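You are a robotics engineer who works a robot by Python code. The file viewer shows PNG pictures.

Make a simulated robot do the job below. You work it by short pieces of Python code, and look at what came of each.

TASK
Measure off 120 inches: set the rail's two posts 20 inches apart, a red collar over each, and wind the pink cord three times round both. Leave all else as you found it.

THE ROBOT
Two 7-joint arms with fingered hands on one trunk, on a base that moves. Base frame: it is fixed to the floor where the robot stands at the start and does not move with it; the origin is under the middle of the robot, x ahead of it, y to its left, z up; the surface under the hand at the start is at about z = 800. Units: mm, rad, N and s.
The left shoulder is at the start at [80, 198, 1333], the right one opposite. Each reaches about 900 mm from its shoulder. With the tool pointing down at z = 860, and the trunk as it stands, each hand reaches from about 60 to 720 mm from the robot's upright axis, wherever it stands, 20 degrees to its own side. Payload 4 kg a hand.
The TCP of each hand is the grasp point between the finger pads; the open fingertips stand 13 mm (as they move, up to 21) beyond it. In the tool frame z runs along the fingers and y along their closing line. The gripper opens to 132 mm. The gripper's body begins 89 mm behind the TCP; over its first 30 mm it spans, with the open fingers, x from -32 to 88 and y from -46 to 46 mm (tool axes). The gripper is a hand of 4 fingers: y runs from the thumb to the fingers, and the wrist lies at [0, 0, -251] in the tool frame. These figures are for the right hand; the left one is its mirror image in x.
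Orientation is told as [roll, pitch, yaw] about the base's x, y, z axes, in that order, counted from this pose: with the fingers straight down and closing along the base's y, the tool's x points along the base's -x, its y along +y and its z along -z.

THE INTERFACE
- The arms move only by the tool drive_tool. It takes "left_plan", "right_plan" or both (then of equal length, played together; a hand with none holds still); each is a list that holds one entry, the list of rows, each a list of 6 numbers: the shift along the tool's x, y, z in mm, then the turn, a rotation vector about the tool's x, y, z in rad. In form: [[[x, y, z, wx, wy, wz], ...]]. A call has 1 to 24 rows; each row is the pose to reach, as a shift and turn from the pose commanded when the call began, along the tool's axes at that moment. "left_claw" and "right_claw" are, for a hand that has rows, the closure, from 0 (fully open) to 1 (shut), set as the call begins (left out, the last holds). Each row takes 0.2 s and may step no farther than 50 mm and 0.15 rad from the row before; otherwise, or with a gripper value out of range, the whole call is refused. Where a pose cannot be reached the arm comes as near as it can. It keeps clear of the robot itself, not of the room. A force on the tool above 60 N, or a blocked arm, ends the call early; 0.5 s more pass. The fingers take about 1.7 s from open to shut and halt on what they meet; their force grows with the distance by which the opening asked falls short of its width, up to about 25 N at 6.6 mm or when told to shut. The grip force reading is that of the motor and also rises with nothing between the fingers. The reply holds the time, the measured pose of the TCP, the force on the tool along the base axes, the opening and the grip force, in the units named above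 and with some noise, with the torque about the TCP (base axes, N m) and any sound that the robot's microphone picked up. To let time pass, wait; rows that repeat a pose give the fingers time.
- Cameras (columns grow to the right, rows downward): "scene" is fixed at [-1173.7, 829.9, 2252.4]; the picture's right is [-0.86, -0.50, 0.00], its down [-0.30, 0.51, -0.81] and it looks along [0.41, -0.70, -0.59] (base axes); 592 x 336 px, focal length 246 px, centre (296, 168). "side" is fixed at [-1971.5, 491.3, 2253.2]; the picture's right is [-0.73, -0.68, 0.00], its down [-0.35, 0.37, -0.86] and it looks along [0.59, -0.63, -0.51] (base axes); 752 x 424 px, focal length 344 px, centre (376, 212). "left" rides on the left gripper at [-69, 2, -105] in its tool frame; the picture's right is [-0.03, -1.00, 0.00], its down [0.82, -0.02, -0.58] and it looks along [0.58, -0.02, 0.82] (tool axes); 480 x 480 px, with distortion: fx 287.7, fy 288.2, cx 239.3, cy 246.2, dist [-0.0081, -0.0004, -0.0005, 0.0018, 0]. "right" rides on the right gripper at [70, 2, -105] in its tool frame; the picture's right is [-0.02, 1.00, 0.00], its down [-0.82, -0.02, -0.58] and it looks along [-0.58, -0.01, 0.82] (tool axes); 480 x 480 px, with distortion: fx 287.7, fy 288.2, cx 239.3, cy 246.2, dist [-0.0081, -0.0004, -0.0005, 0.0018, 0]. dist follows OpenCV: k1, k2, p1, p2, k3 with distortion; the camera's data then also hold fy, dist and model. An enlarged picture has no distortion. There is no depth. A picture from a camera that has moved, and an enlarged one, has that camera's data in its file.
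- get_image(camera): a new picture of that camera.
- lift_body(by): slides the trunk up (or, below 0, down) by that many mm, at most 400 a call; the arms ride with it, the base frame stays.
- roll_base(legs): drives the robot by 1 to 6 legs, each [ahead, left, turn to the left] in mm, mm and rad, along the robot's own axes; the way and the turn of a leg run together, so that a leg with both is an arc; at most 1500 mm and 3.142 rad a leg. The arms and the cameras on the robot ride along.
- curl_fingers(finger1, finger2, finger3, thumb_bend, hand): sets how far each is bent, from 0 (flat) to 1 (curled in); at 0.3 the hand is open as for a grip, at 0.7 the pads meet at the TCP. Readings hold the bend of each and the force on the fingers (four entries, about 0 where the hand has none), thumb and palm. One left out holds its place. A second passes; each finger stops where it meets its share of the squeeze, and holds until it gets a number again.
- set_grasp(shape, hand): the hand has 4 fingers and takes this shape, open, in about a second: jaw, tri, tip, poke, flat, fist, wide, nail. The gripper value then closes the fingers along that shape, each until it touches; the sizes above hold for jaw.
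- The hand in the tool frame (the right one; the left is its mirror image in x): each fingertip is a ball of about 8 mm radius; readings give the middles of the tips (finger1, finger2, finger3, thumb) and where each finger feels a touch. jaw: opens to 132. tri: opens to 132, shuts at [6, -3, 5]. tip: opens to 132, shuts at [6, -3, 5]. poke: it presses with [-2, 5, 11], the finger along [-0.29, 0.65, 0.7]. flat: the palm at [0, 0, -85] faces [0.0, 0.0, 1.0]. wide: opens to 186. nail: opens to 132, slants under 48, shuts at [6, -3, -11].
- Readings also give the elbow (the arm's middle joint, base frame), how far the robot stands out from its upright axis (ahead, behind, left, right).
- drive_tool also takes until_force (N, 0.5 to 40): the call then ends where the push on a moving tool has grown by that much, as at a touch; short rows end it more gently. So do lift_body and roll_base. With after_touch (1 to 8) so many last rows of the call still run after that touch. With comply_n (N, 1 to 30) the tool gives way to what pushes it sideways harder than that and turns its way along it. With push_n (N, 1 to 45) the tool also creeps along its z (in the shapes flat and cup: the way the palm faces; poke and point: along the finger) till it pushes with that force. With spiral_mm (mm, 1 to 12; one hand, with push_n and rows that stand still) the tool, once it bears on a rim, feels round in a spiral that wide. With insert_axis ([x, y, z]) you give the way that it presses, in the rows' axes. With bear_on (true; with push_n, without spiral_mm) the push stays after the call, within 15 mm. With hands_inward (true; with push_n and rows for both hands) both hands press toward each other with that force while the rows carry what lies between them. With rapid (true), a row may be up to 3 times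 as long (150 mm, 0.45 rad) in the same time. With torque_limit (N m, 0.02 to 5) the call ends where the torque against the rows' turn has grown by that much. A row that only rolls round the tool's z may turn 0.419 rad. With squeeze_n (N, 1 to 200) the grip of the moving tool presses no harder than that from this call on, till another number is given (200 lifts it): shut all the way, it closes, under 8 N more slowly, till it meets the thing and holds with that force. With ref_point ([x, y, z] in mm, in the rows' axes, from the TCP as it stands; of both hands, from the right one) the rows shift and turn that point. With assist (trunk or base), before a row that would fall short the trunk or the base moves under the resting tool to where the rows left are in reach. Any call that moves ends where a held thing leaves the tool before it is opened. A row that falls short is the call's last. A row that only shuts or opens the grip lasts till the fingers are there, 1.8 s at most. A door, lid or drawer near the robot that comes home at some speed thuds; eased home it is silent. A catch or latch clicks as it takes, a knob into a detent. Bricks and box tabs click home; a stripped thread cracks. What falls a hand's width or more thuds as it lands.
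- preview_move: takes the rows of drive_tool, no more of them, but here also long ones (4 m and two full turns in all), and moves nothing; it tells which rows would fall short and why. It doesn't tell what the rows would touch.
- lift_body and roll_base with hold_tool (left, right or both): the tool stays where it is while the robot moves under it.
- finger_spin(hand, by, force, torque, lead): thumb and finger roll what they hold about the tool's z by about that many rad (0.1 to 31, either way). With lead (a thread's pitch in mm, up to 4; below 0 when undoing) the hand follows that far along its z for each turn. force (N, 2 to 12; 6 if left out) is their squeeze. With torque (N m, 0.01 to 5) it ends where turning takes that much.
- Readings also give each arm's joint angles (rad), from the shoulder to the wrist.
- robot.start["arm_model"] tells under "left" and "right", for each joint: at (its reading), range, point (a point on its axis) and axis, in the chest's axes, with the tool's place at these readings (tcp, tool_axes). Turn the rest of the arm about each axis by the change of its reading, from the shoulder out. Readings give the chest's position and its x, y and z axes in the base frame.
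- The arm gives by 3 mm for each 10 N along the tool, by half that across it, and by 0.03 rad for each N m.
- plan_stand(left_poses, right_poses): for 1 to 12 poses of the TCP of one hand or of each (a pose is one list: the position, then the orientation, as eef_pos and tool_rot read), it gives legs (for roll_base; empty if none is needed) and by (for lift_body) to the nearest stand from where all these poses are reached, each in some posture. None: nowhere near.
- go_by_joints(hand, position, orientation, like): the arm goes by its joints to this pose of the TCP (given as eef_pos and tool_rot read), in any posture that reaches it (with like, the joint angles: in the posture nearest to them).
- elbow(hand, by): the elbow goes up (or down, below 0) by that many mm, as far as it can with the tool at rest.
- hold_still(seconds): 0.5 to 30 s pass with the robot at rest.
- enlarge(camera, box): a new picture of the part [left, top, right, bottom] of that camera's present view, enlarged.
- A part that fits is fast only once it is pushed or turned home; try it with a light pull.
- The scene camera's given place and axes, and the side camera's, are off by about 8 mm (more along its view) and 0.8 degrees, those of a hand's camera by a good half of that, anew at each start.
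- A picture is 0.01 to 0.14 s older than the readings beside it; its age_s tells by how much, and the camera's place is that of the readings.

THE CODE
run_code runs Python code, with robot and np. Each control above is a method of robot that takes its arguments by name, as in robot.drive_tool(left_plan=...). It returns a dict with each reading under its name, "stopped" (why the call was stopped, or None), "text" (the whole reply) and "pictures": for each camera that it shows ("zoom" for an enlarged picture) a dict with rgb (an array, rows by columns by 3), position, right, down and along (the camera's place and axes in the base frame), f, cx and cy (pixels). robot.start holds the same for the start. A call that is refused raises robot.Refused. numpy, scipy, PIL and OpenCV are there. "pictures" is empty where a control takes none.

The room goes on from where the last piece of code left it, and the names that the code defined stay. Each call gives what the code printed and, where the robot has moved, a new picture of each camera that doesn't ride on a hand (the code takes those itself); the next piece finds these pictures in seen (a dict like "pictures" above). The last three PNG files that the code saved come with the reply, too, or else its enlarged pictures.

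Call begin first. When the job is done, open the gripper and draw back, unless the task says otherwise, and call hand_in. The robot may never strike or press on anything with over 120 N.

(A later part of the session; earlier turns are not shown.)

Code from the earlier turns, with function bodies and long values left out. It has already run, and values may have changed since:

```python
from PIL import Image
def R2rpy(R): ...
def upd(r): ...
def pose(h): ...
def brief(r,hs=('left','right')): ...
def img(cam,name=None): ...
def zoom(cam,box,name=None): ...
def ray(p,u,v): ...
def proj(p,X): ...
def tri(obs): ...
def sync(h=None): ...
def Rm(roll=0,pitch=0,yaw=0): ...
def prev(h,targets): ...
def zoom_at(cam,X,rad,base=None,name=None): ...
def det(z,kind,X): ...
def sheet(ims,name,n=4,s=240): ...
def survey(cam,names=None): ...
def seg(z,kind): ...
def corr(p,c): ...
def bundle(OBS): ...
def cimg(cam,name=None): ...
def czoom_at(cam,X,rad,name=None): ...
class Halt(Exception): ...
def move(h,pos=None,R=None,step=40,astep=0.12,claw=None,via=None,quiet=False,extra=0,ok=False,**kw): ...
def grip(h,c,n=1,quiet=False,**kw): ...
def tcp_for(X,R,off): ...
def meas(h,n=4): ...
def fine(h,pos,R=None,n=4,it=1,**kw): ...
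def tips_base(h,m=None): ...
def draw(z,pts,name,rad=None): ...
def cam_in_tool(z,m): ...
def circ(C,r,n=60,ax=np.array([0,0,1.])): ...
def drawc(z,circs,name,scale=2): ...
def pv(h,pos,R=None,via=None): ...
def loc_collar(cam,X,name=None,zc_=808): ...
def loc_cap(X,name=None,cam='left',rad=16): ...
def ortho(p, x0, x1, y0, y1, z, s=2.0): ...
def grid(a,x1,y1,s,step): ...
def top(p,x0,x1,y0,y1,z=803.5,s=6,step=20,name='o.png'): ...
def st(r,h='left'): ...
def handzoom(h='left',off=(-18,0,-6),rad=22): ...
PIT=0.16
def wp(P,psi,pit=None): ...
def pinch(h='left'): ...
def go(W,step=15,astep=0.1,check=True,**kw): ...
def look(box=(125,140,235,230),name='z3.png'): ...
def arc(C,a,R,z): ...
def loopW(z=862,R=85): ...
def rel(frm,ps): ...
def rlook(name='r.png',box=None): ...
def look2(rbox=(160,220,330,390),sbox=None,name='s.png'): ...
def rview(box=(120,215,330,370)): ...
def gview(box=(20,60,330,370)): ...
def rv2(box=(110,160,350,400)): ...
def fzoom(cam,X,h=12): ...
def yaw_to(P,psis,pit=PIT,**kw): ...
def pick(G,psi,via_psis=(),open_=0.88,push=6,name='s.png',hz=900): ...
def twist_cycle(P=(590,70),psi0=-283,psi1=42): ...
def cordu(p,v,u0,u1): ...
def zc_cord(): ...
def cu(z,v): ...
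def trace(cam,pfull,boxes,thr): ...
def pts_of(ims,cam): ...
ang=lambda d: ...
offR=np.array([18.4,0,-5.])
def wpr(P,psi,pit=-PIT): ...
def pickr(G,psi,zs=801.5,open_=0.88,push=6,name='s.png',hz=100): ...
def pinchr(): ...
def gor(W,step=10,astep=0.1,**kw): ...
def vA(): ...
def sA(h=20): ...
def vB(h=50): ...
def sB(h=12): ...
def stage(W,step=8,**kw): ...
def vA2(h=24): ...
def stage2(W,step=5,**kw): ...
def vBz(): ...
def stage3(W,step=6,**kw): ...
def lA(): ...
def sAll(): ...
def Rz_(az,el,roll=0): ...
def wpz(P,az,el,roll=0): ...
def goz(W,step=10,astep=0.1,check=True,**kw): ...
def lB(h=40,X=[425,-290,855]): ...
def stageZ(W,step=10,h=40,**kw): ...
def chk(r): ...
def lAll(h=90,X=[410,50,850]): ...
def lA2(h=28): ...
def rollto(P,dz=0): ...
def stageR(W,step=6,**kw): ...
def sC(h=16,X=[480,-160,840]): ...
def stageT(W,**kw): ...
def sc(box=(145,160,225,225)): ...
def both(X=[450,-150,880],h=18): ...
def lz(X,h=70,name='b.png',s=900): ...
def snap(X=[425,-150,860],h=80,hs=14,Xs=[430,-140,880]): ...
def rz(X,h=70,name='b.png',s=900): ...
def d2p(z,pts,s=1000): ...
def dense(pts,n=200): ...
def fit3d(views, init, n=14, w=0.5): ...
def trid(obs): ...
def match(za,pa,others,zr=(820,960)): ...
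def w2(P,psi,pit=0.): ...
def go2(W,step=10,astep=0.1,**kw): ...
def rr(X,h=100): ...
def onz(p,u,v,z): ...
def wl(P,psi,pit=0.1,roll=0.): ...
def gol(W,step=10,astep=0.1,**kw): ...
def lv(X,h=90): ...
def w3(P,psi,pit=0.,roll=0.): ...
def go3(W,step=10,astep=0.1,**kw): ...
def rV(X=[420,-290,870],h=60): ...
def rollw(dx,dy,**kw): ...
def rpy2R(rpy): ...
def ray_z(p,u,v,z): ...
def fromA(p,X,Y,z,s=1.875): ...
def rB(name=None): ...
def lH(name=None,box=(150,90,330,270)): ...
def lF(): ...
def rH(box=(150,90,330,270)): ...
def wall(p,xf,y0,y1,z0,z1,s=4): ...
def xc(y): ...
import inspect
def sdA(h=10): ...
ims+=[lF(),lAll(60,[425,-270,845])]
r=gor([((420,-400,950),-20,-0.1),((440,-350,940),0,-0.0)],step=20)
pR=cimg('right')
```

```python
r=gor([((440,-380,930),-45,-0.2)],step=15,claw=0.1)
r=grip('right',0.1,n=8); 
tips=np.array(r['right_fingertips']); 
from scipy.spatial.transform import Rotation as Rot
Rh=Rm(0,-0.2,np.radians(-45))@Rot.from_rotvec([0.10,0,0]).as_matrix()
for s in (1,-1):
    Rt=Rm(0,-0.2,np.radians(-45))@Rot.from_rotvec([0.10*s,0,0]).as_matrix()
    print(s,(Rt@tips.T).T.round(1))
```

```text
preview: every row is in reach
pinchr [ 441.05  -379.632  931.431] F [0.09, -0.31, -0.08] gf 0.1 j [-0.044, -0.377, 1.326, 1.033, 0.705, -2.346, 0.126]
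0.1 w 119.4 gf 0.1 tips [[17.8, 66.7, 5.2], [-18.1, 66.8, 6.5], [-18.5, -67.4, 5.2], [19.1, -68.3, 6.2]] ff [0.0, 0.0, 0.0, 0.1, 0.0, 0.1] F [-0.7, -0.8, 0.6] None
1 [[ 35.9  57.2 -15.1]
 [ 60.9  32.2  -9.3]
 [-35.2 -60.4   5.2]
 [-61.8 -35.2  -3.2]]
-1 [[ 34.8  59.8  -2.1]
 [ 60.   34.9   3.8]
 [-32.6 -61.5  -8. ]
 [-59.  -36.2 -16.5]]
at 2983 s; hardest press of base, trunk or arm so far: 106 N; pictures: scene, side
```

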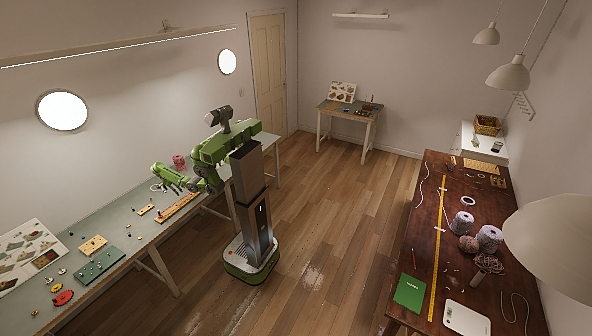

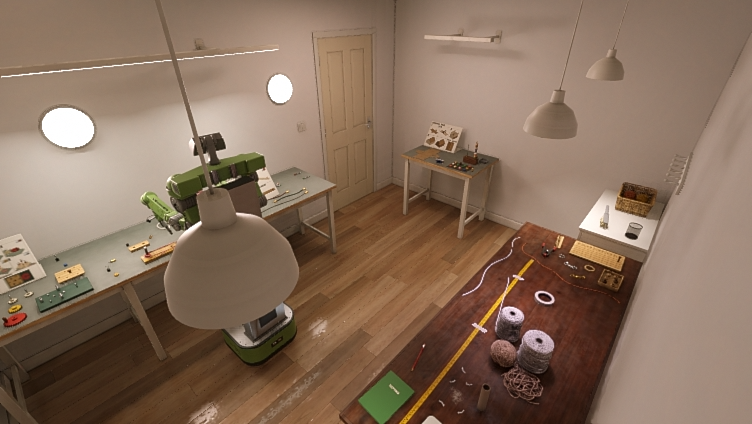

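```python
Rh=Rm(0,-0.2,np.radians(-45))@Rot.from_rotvec([0.10,0,0]).as_matrix()
offH=Rh@tips[0]
def hk(P,**kw):
    r=move('right',np.array(P,float)-offH,Rh,quiet=True,extra=2,**kw)
    p,R=pose('right'); print('hook',(p+R@np.array(r['right_fingertips'][0])).round(1),r['right_force'],r['right_finger forces'],r['stopped']); return r
assert pv('right',np.array([462,-305,810.])-offH,Rh)
r=hk([463,-305,900],step=12)
r=hk([463,-305,845],step=6,until_force=2.5)
pR=cimg('right'); a=rB(); b=rr([463,-305,815],70)
sheet([a,b],'v.png',2,750)
top(pR,420,520,-360,-250,z=804,s=7,name='o.png')
```

```text
preview: every row is in reach
hook [ 463.4 -306.   900.8] [0.6, 0.2, -0.1] [0.0, 0.0, 0.1, 0.1, 0.1, 0.0] None
hook [ 464.6 -306.   844.9] [0.0, 0.5, 0.7] [0.1, 0.0, 0.1, 0.1, 0.0, 0.0] None
at 2988 s; hardest press of base, trunk or arm so far: 106 N; pictures: scene, side, v.png, o.png
```

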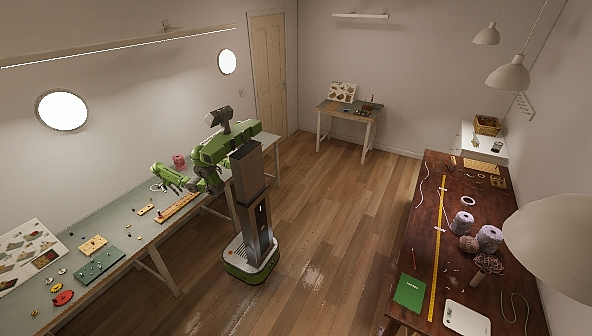

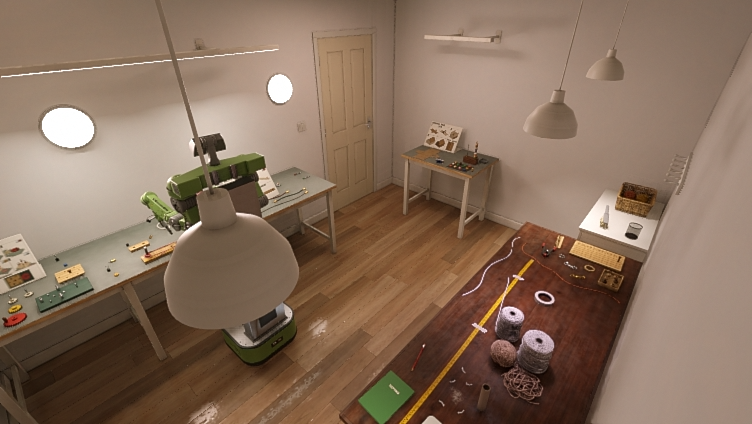

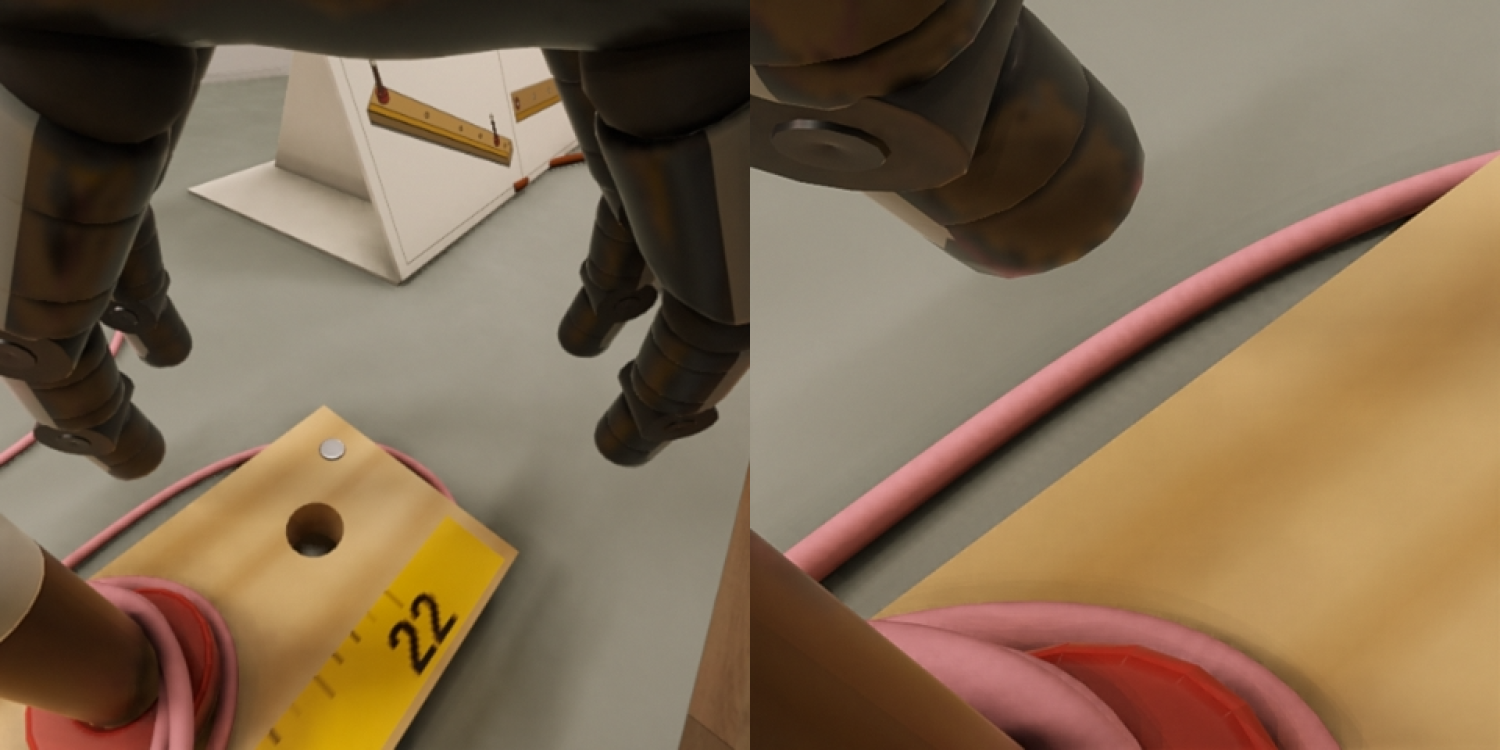

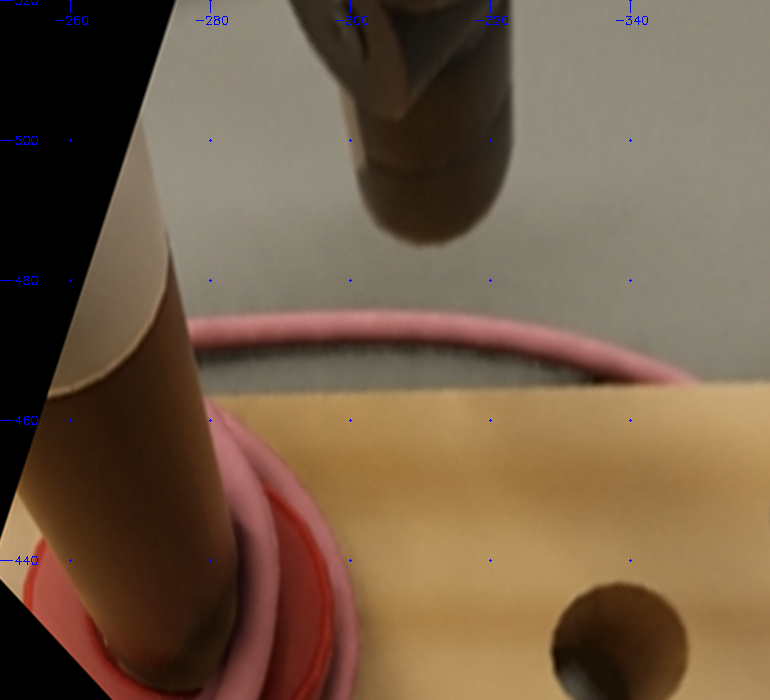

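```python
print(pR['position'], pose('right')[0], np.linalg.norm(np.array(pR['position'][:2])-[418,-280]))
p,R=pose('right')
for q in ([0,0,-89],[35,46,-89],[88,46,-89],[88,-46,-89],[88,0,-119]):
    print(q,(p+R@np.array(q)-[0,0,35]).round(0))
```

```text
[ 372.199 -287.734  951.071] [ 428.7 -363.2  859.9] 46.448921565142975
[0, 0, -89] [ 422. -345.  912.]
[35, 46, -89] [ 431. -289.  900.]
[88, 46, -89] [ 394. -252.  890.]
[88, -46, -89] [ 328. -315.  899.]
[88, 0, -119] [ 359. -277.  923.]
at 2988 s; hardest press of base, trunk or arm so far: 106 N; pictures: none, as the robot has not moved
```

```python
r=hk([463,-322,880],step=10)
r=grip('right',0.2,n=4); tips=np.array(r['right_fingertips'])
Rh=Rm(0,-0.13,np.radians(-20))@Rot.from_rotvec([0.06,0,0]).as_matrix(); offH=Rh@tips[0]
P=np.array([461.5,-320,810.])-offH
print((P+(Rh@tips.T).T).round(0))
for q in ([35,46,-89],[88,46,-89],[70,0,-105]): print(q,(P+Rh@np.array(q)).round(0))
assert pv('right',P,Rh)
r=hk([461.5,-320,870],step=8,astep=0.06)
r=hk([461.5,-320,838],step=6,until_force=2.5)
a=rB(); b=rr([463,-320,815],70)
r=hk([461.5,-320,818],step=2,until_force=2,ok=True)
sheet([a,b,rB(),rr([463,-320,815],70)],'v.png',2,640)
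```

```text
hook [ 462.5 -322.6  880.9] [0.8, -0.6, -0.4] [0.1, 0.0, 0.0, 0.0, 0.0, 0.1] None
0.2 w 101.7 gf 0.0 tips [[18.0, 60.9, 5.3], [-18.8, 59.9, 4.8], [-17.7, -59.5, 4.5], [17.3, -60.8, 4.5]] ff [0.0, 0.1, 0.0, 0.0, 0.0, 0.1] F [0.3, -0.6, -0.5] None
[[ 462. -320.  810.]
 [ 495. -333.  815.]
 [ 453. -445.  823.]
 [ 420. -434.  818.]]
[35, 46, -89] [ 431. -319.  902.]
[88, 46, -89] [ 382. -301.  895.]
[70, 0, -105] [ 381. -348.  916.]
preview: every row is in reach
hook [ 462.7 -320.7  870.5] [-0.3, 0.1, 0.0] [0.0, 0.0, 0.0, 0.0, 0.0, 0.1] None
hook [ 462.5 -320.2  838.7] [-0.2, -0.5, -0.1] [0.0, 0.0, 0.1, 0.0, 0.0, 0.0] None
hook [ 461.3 -322.1  818.6] [0.5, 0.1, -0.7] [0.0, 0.0, 0.0, 0.0, 0.0, 0.0] None
at 2998 s; hardest press of base, trunk or arm so far: 106 N; pictures: scene, side, v.png
```

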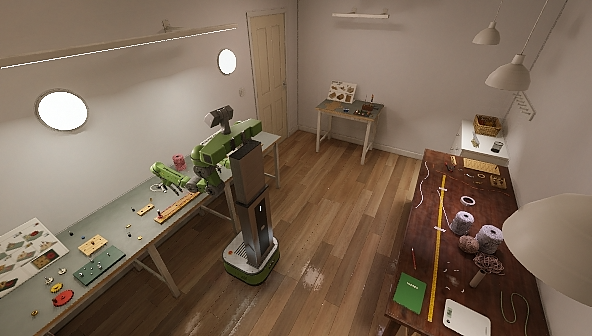

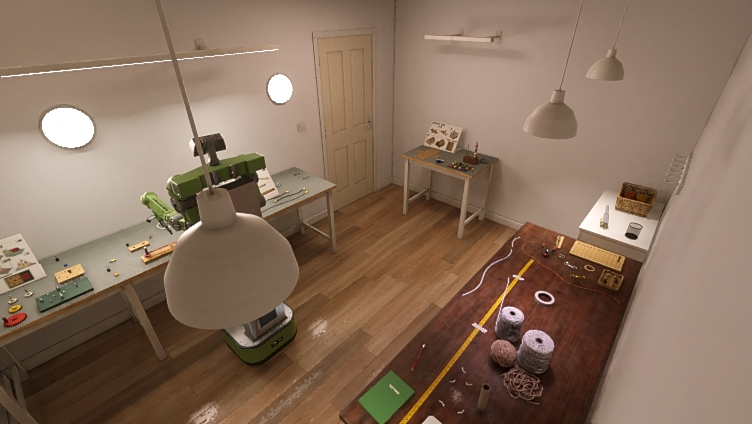

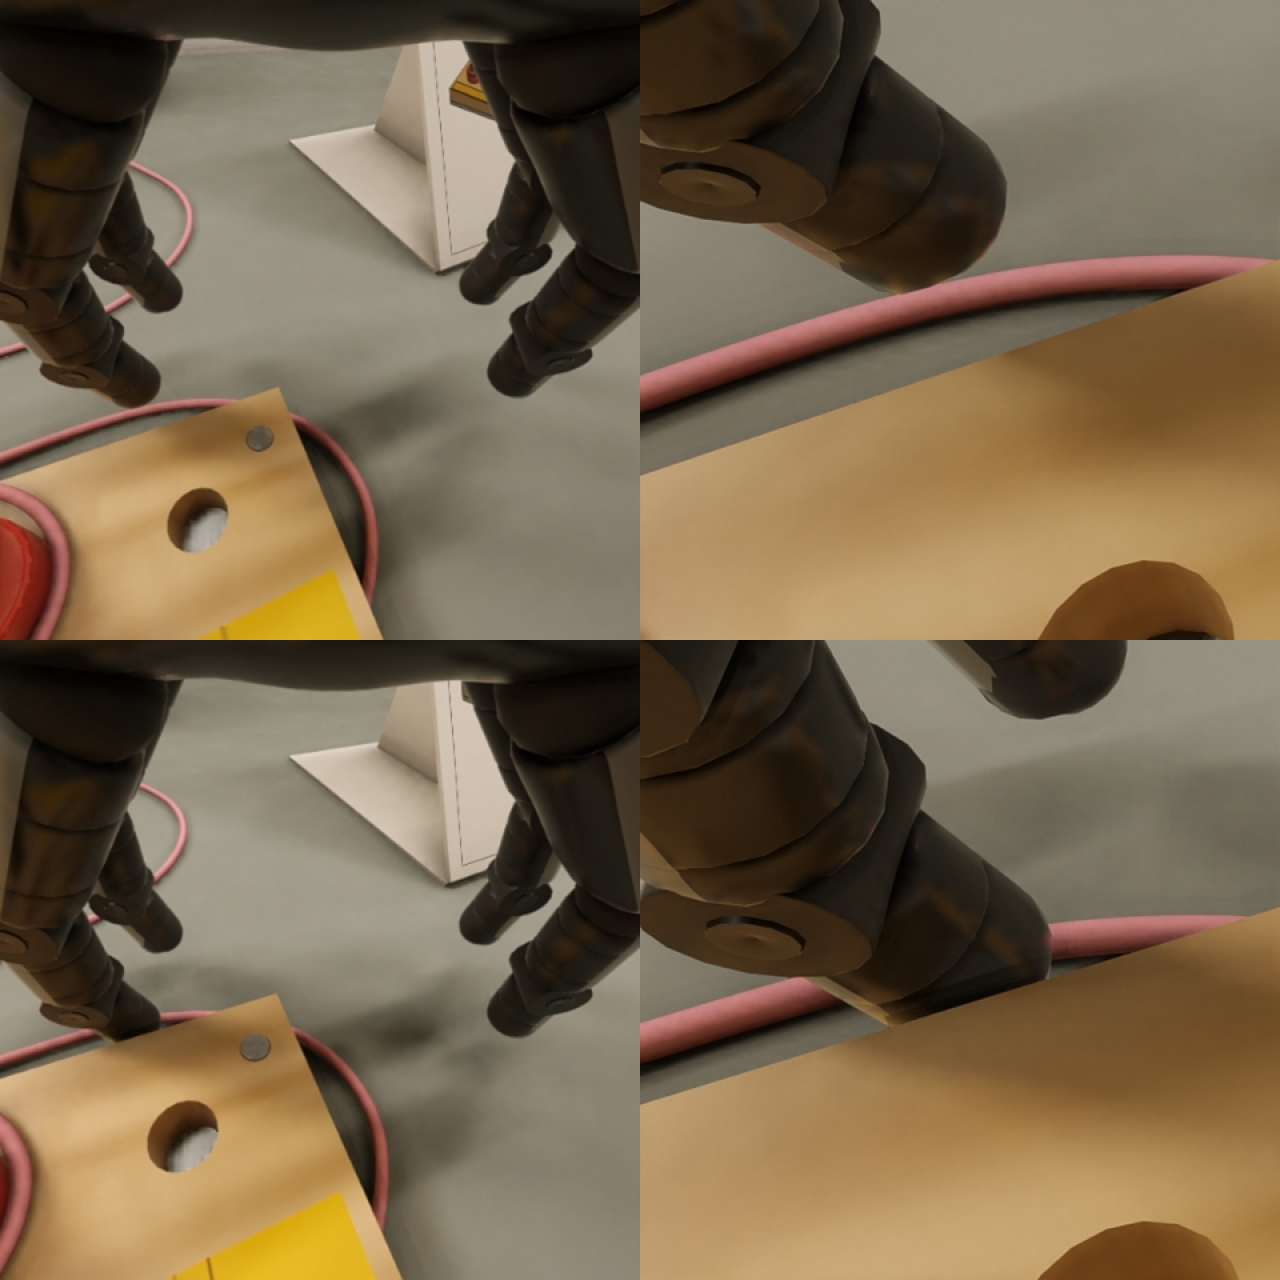

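```python
r=hk([461.5,-320,807],step=1,until_force=1.5,ok=True)
p,R=pose('right'); zt=(p+R@np.array(r['right_fingertips'][0]))[2]; print(zt)
zt=max(zt,808)+1.0
r=hk([462,-320,zt],step=1)
ims=[]
for P in ([490,-316,zt],[515,-308,zt]):
    r=hk(P,step=3,until_force=3,ok=True); ims.append(rB())
    if r['stopped']: break
ims.append(sdA(12))
sheet(ims,'v.png',3,640)
```

```text
STOP stopped in row 12 (right hand): the force on the tool changed by as much as was asked; the commanded pose now lies on the row's line, as far along as the tool got
t 3000.6 stopped stopped in row 12 (right hand): the force on the tool changed by as much as was asked; the commanded pose now lies on the row's line, as far along as the tool got
  right pos [456.5, -383.0, 821.2] rot [-0.061, -0.129, -0.352] F [-0.4, 0.0, -0.5] T [0.01, -0.02, 0.01] w 101.7 gf 0.0
hook [ 461.7 -320.5  810. ] [-0.4, 0.0, -0.5] [0.0, 0.0, 0.0, 0.0, 0.1, 0.0] stopped in row 12 (right hand): the force on the tool changed by as much as was asked; the commanded pose now lies on the row's line, as far along as the tool got
809.9564992015684
hook [ 462.7 -319.4  810.2] [0.2, -0.7, -0.9] [0.1, 0.0, 0.0, 0.1, 0.0, 0.0] None
hook [ 489.3 -316.1  809.7] [0.8, 0.8, 0.0] [0.0, 0.0, 0.1, 0.0, 0.0, 0.1] None
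hook [ 514.  -309.7  810.1] [0.6, -1.2, 1.1] [0.0, 0.0, 0.0, 0.0, 0.0, 0.0] None
at 3006 s; hardest press of base, trunk or arm so far: 106 N; pictures: scene, side, v.png
```

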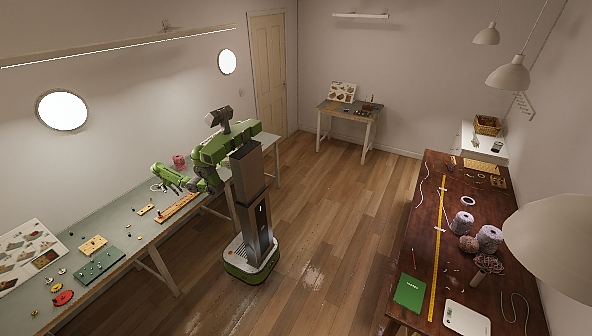

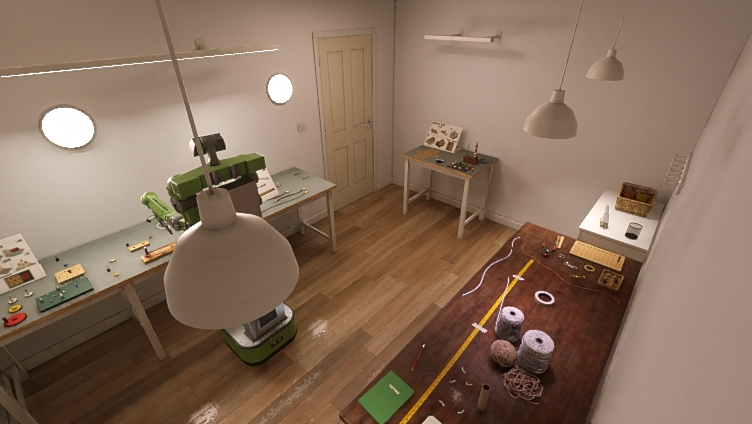

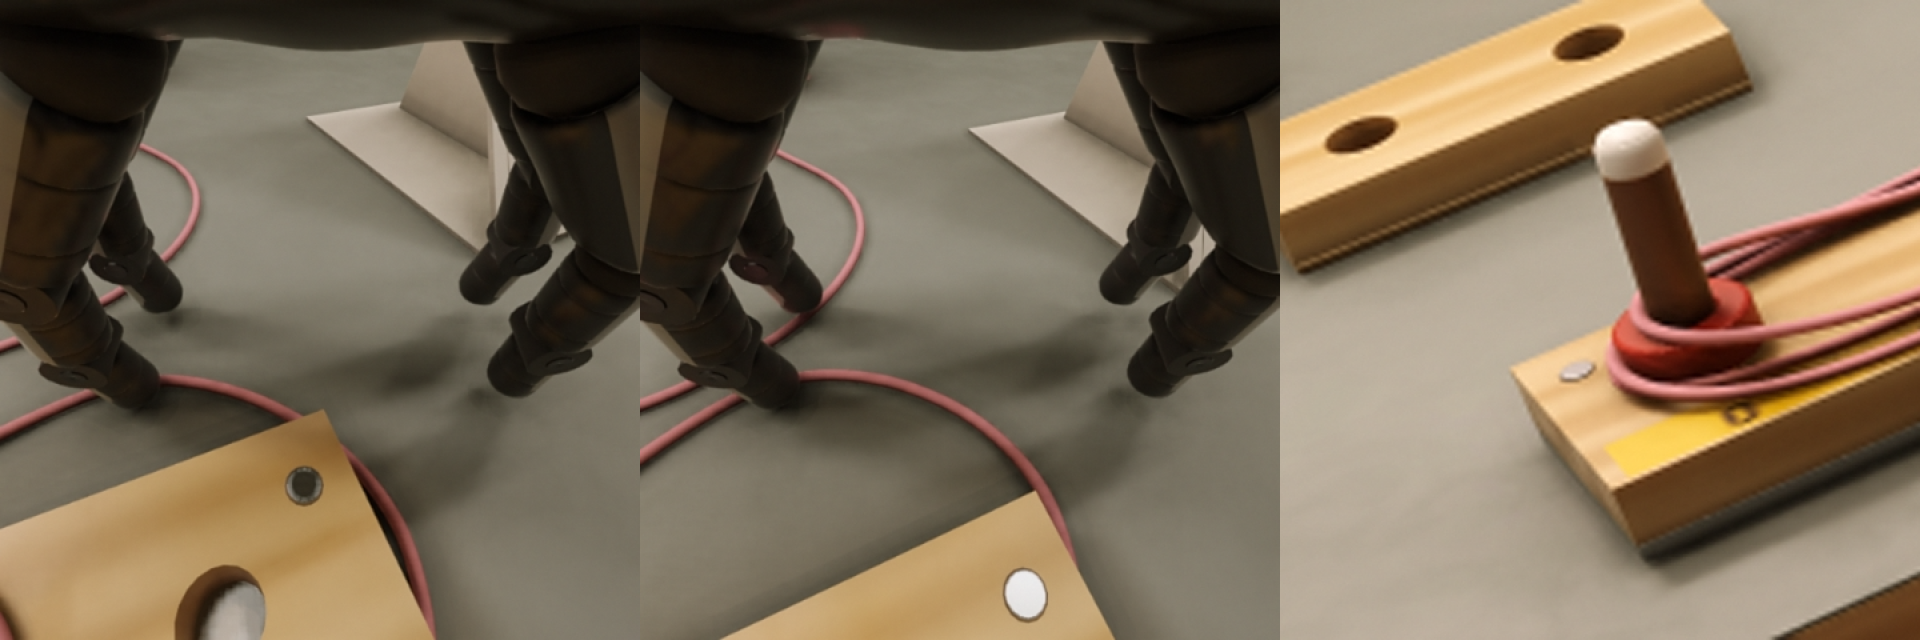

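```python
ims=[]
for P in ([540,-298,zt],[562,-288,zt]):
    r=hk(P,step=3,until_force=3,ok=True); ims.append(rB())
    if r['stopped']: break
ims.append(lAll(130,[500,-200,810]))
sheet(ims,'v.png',3,640)
```

```text
STOP stopped in row 6 (right hand): the force on the tool changed by as much as was asked; the commanded pose now lies on the row's line, as far along as the tool got
t 3008.2 stopped stopped in row 6 (right hand): the force on the tool changed by as much as was asked; the commanded pose now lies on the row's line, as far along as the tool got
  right pos [522.3, -366.6, 821.1] rot [-0.06, -0.129, -0.35] F [0.4, -0.2, 0.0] T [0.0, -0.03, -0.03] w 104.7 gf 0.0
hook [ 527.3 -304.1  809.9] [0.4, -0.2, 0.0] [0.0, 0.1, 0.0, 0.0, 0.0, 0.0] stopped in row 6 (right hand): the force on the tool changed by as much as was asked; the commanded pose now lies on the row's line, as far along as the tool got
at 3008 s; hardest press of base, trunk or arm so far: 106 N; pictures: scene, side, v.png
```

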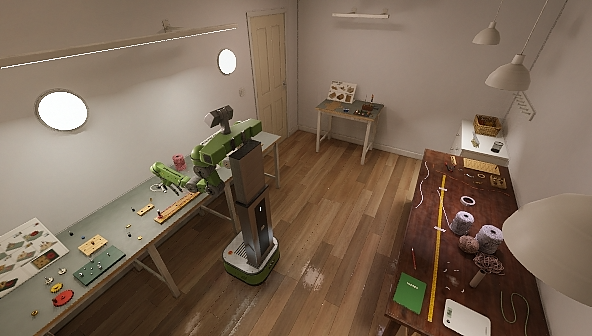

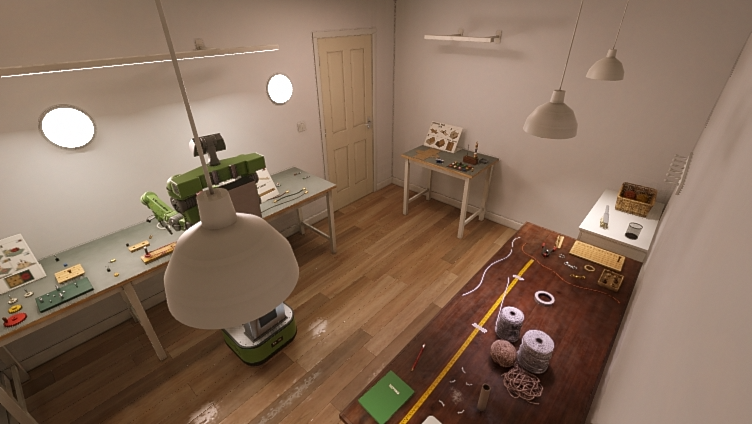

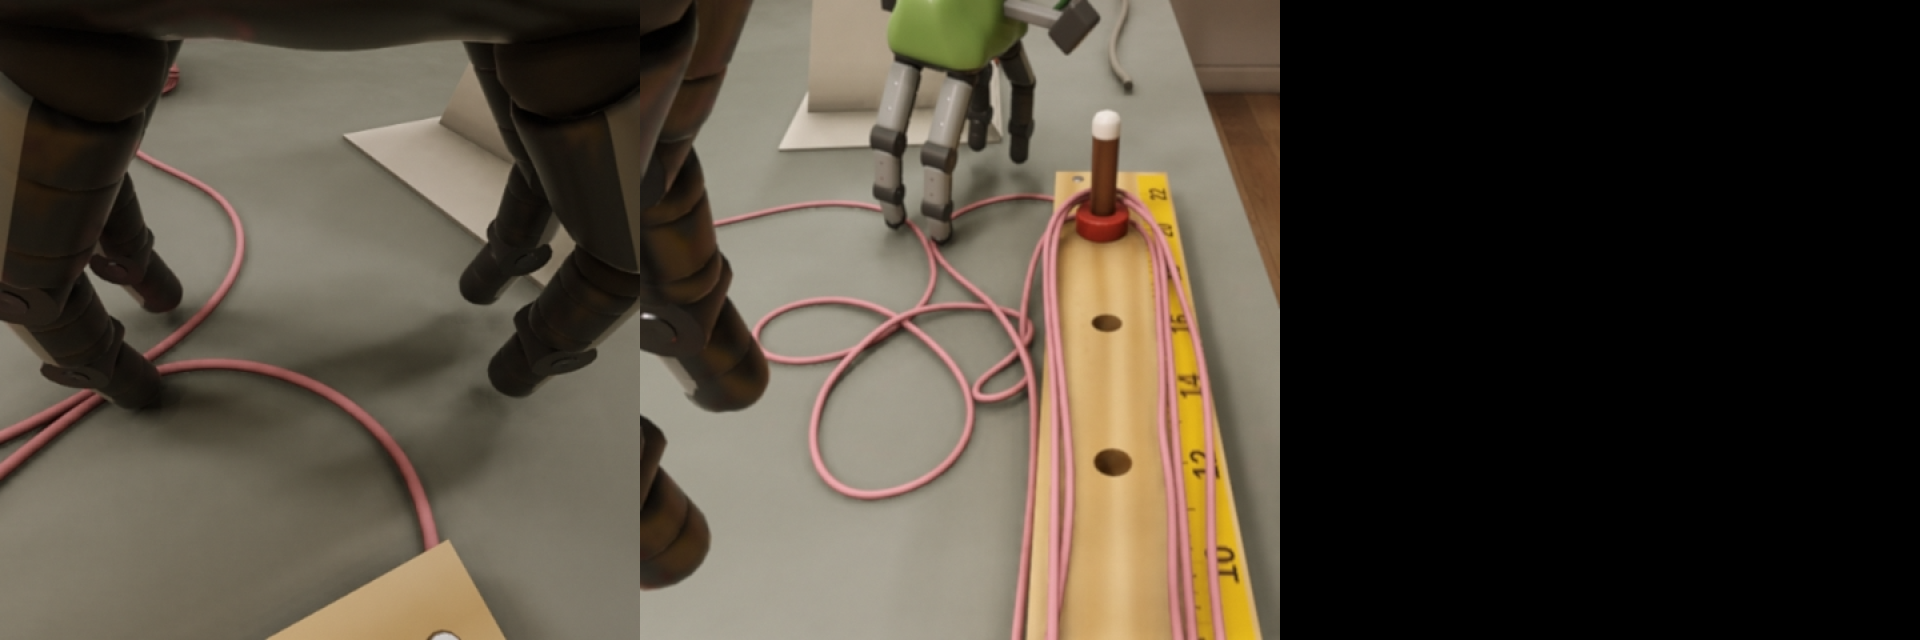

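```python
ims=[]
zt2=zt+0.8
for P in ([540,-297,zt2],[556,-288,zt2]):
    r=hk(P,step=2,until_force=3,ok=True); ims.append(rB())
    if r['stopped']: break
ims.append(lAll(130,[500,-200,810]))
sheet(ims,'v.png',3,640)
```

```text
hook [ 540.8 -296.6  813.1] [1.1, 1.0, 0.3] [0.1, 0.0, 0.1, 0.1, 0.0, 0.0] None
hook [ 556.7 -286.6  811. ] [-0.8, 0.1, -0.7] [0.0, 0.1, 0.1, 0.1, 0.0, 0.0] None
at 3013 s; hardest press of base, trunk or arm so far: 106 N; pictures: scene, side, v.png
```

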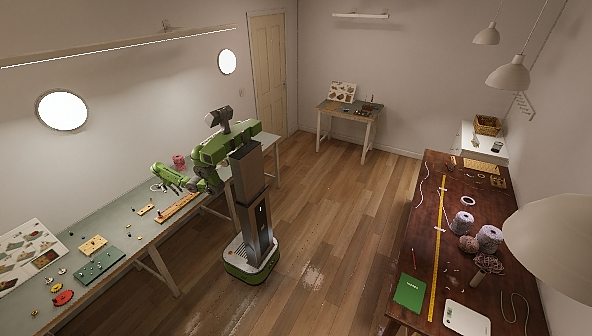

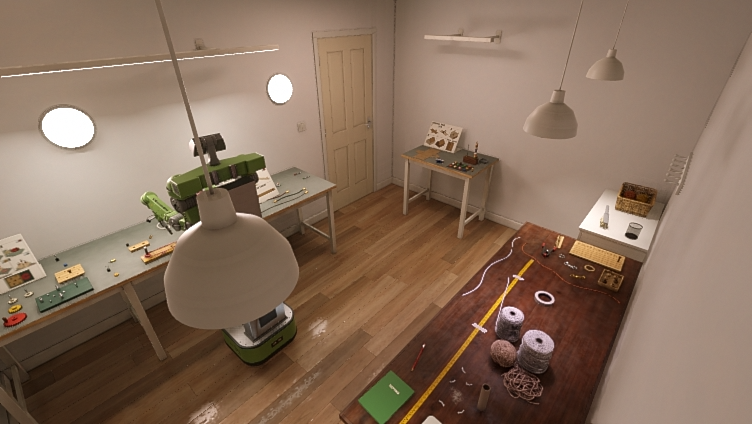

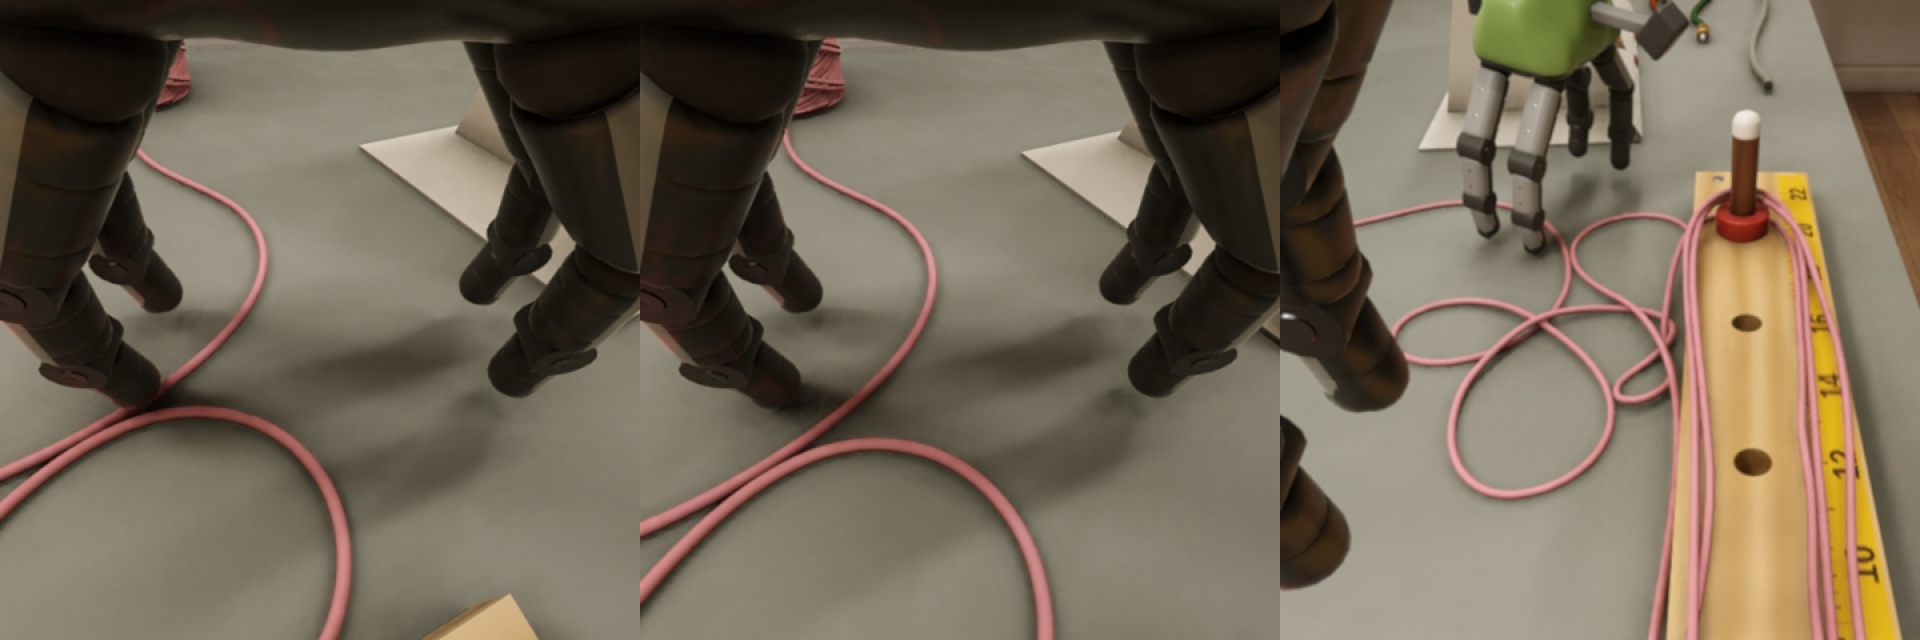

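```python
r=hk([556,-288,860],step=6,until_force=3,ok=True)
r=hk([520,-330,960],step=15)
r=gor([((420,-470,990),-50)],step=20,claw=0.0); chk(r)
r=go([([490,-40,960],-280,0.25)],step=20,claw=0.0); chk(r)
a=lF(); b=lAll(110,[470,-230,815])
sheet([a,b],'v.png',2,900)
```

```text
hook [ 555.7 -286.8  861.3] [-0.5, 0.8, 0.4] [0.1, 0.0, 0.0, 0.0, 0.0, 0.1] None
hook [ 520.3 -327.7  960.5] [0.4, -0.4, -0.9] [0.1, 0.0, 0.1, 0.1, 0.0, 0.0] None
preview: every row is in reach
pinchr [ 420.084 -469.198  990.005] F [-0.13, -0.03, 0.15] gf 0.0 j [0.208, -0.435, 1.611, 0.92, 0.942, -2.588, 0.15]
[0.168, -0.25, 1.541, 0.663, 1.293, -2.613, -2.169] [0.208, -0.435, 1.611, 0.92, 0.942, -2.588, 0.15] ['hardest press of base, trunk or arm so far: 106 N', 'stops so far: 3']
preview: every row is in reach
pinch [490.503 -38.961 960.382] F [0.09, -0.51, -0.11] [0.2, -0.4, -0.9] gf 0.0 j [-0.042, 0.079, 1.309, 0.527, 1.271, -2.525, -2.232]
[-0.042, 0.079, 1.309, 0.527, 1.271, -2.525, -2.232] [0.208, -0.438, 1.613, 0.922, 0.944, -2.588, 0.15] ['hardest press of base, trunk or arm so far: 106 N', 'stops so far: 3']
at 3022 s; hardest press of base, trunk or arm so far: 106 N; pictures: scene, side, v.png
```

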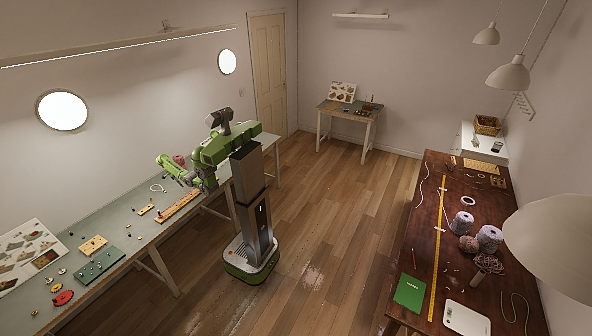

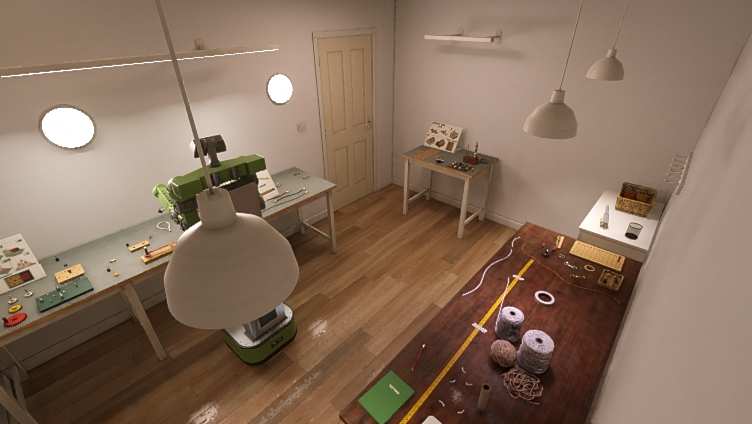

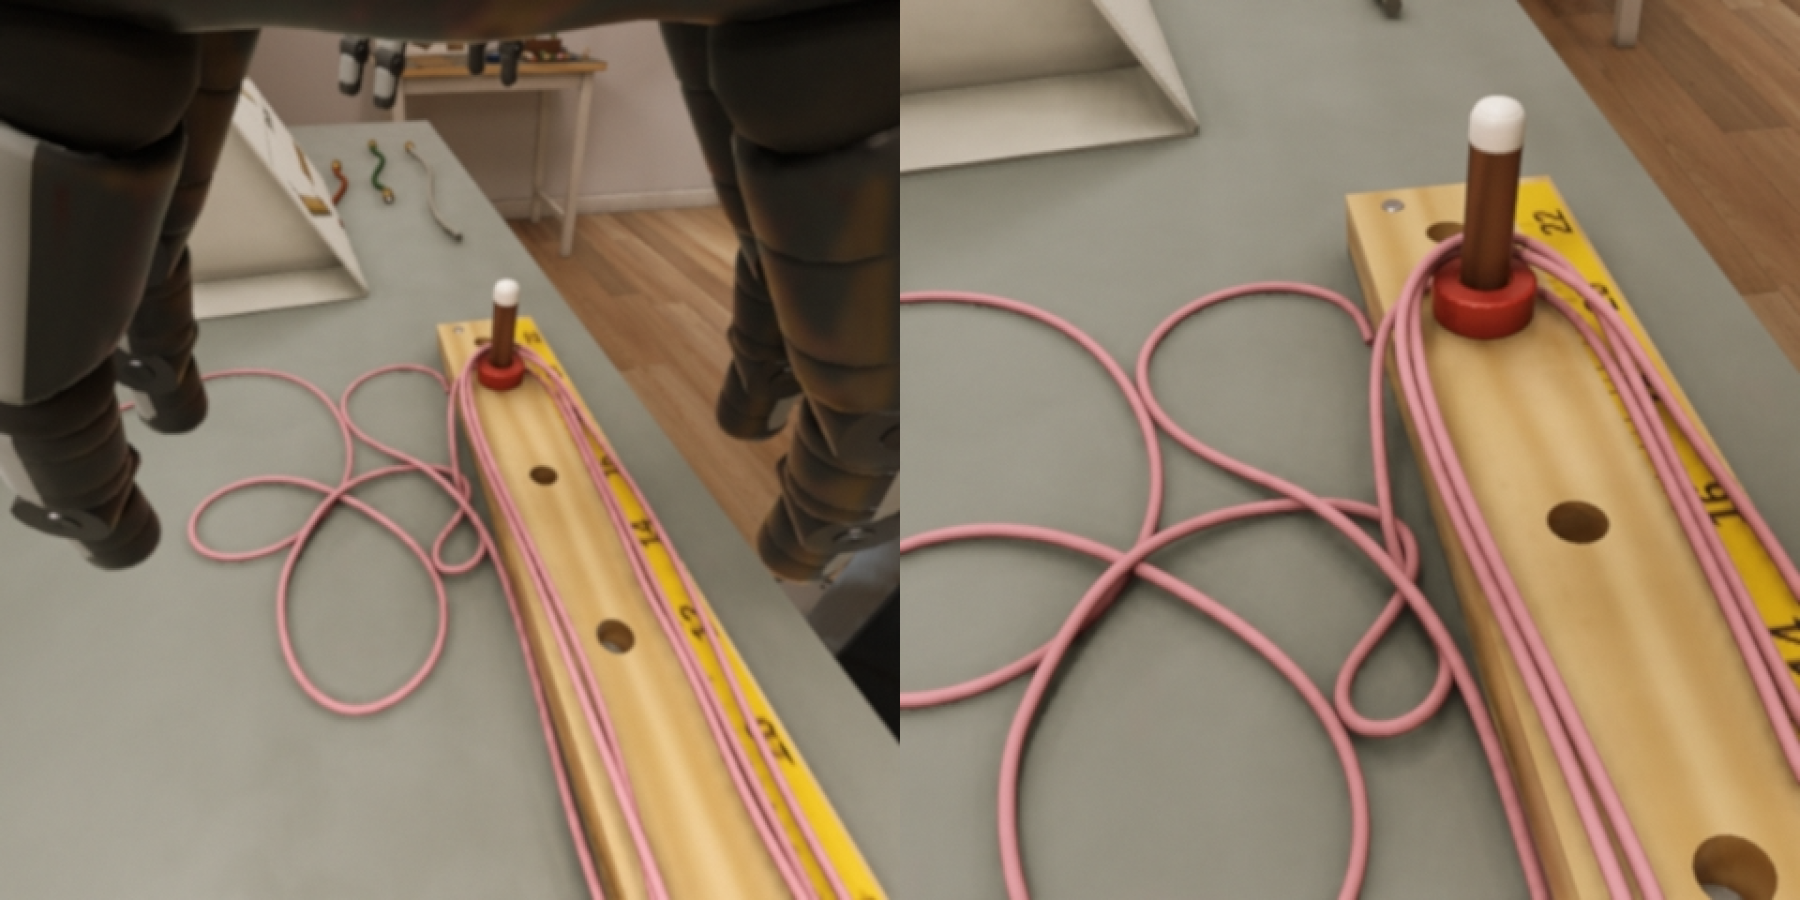

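```python
r=go([([520,-200,960],-275,0.1)],step=20,claw=0.0); chk(r)
pA=cimg('left')
top(pA,380,640,-400,-140,z=804,s=3.4,name='o.png')
r=gor([((470,-380,985),-10,-0.1)],step=20) if False else None
Image.fromarray(lF()).resize((800,800)).save('a.png')
```

```text
preview: every row is in reach
pinch [ 519.268 -199.945  959.608] F [0.31, 0.06, -0.24] [0.4, 0.9, 0.0] gf 0.1 j [-0.415, 0.408, 1.018, 0.435, 0.939, -2.302, -2.005]
[-0.415, 0.408, 1.018, 0.435, 0.939, -2.302, -2.005] [0.209, -0.438, 1.614, 0.922, 0.944, -2.59, 0.148] ['hardest press of base, trunk or arm so far: 106 N', 'stops so far: 3']
at 3024 s; hardest press of base, trunk or arm so far: 106 N; pictures: scene, side, o.png, a.png
```

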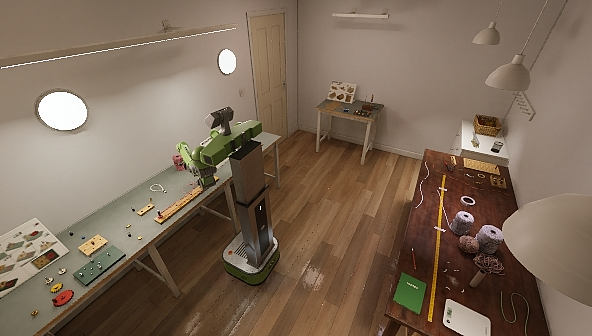

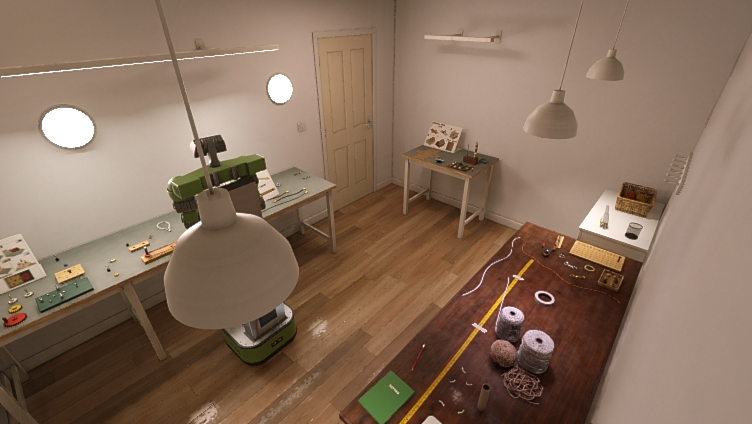

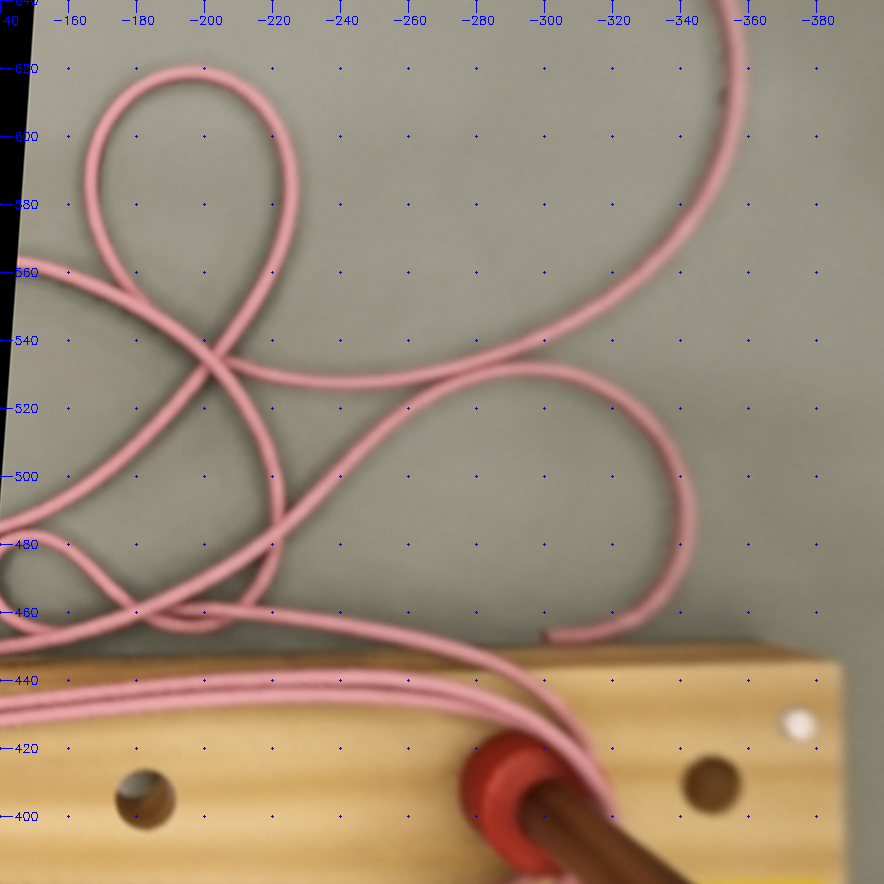

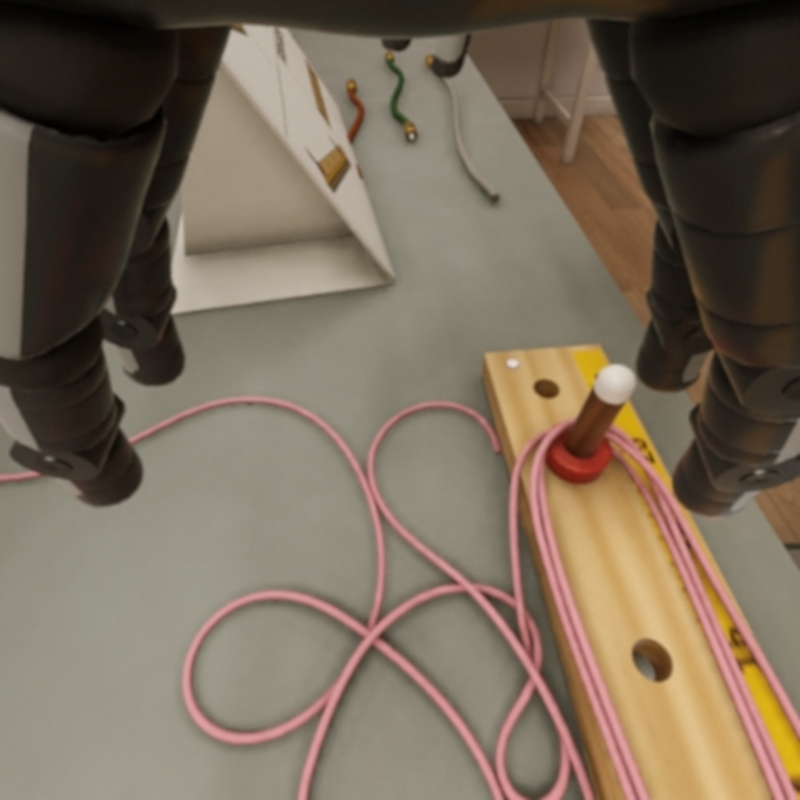

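```python
r=go([([440,-60,975],-268,0.1),([400,80,985],-265,0.05)],step=25,claw=0.0); chk(r)
grip('left',0.0,n=2,quiet=True,squeeze_n=200); grip('right',0.0,n=2,quiet=True,squeeze_n=200)
r=upd(robot.lift_body(by=60)); print(r['stopped'])
r=upd(robot.roll_base(legs=[[-280,0,0]])); print(r['stopped']); sync() if callable(sync) and len(inspect.signature(sync).parameters)==0 else None
brief(r); chk(r)
ims=[sC(9,[402,227,850]),sC(9,[418,-280,850]),sC(40,[480,-40,830])]
robot.hold_still(seconds=30)
ims+=[sC(9,[402,227,850]),sC(9,[418,-280,850]),sC(40,[480,-40,830])]
sheet(ims,'v.png',3,640)
```

```text
preview: every row is in reach
pinch [400.194  81.839 984.125] F [0.1, -0.09, 0.01] [0.3, -0.9, 0.0] gf 0.1 j [0.14, -0.386, 1.681, 0.754, 1.319, -2.82, -1.96]
[0.14, -0.386, 1.681, 0.754, 1.319, -2.82, -1.96] [0.208, -0.443, 1.669, 0.871, 0.944, -2.59, 0.15] ['hardest press of base, trunk or arm so far: 106 N', 'stops so far: 3']
None
None
t 3033.0 stopped None
  left pos [117.5, 47.9, 1041.4] rot [-0.004, 0.054, 1.66] F [-0.3, -0.1, -0.6] T [-0.02, -0.02, 0.0] w 131.3 gf 0.1
  right pos [148.9, -499.2, 1049.0] rot [0.003, -0.16, -0.871] F [-0.9, 0.5, -0.1] T [0.03, 0.02, -0.01] w 131.2 gf 0.0
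[0.14, -0.38, 1.679, 0.757, 1.351, -2.854, -1.927] [0.209, -0.442, 1.679, 0.86, 0.948, -2.595, 0.154] ['hardest press of base, trunk or arm so far: 106 N', 'stops so far: 3']
at 3063 s; hardest press of base, trunk or arm so far: 106 N; pictures: scene, side, v.png
```

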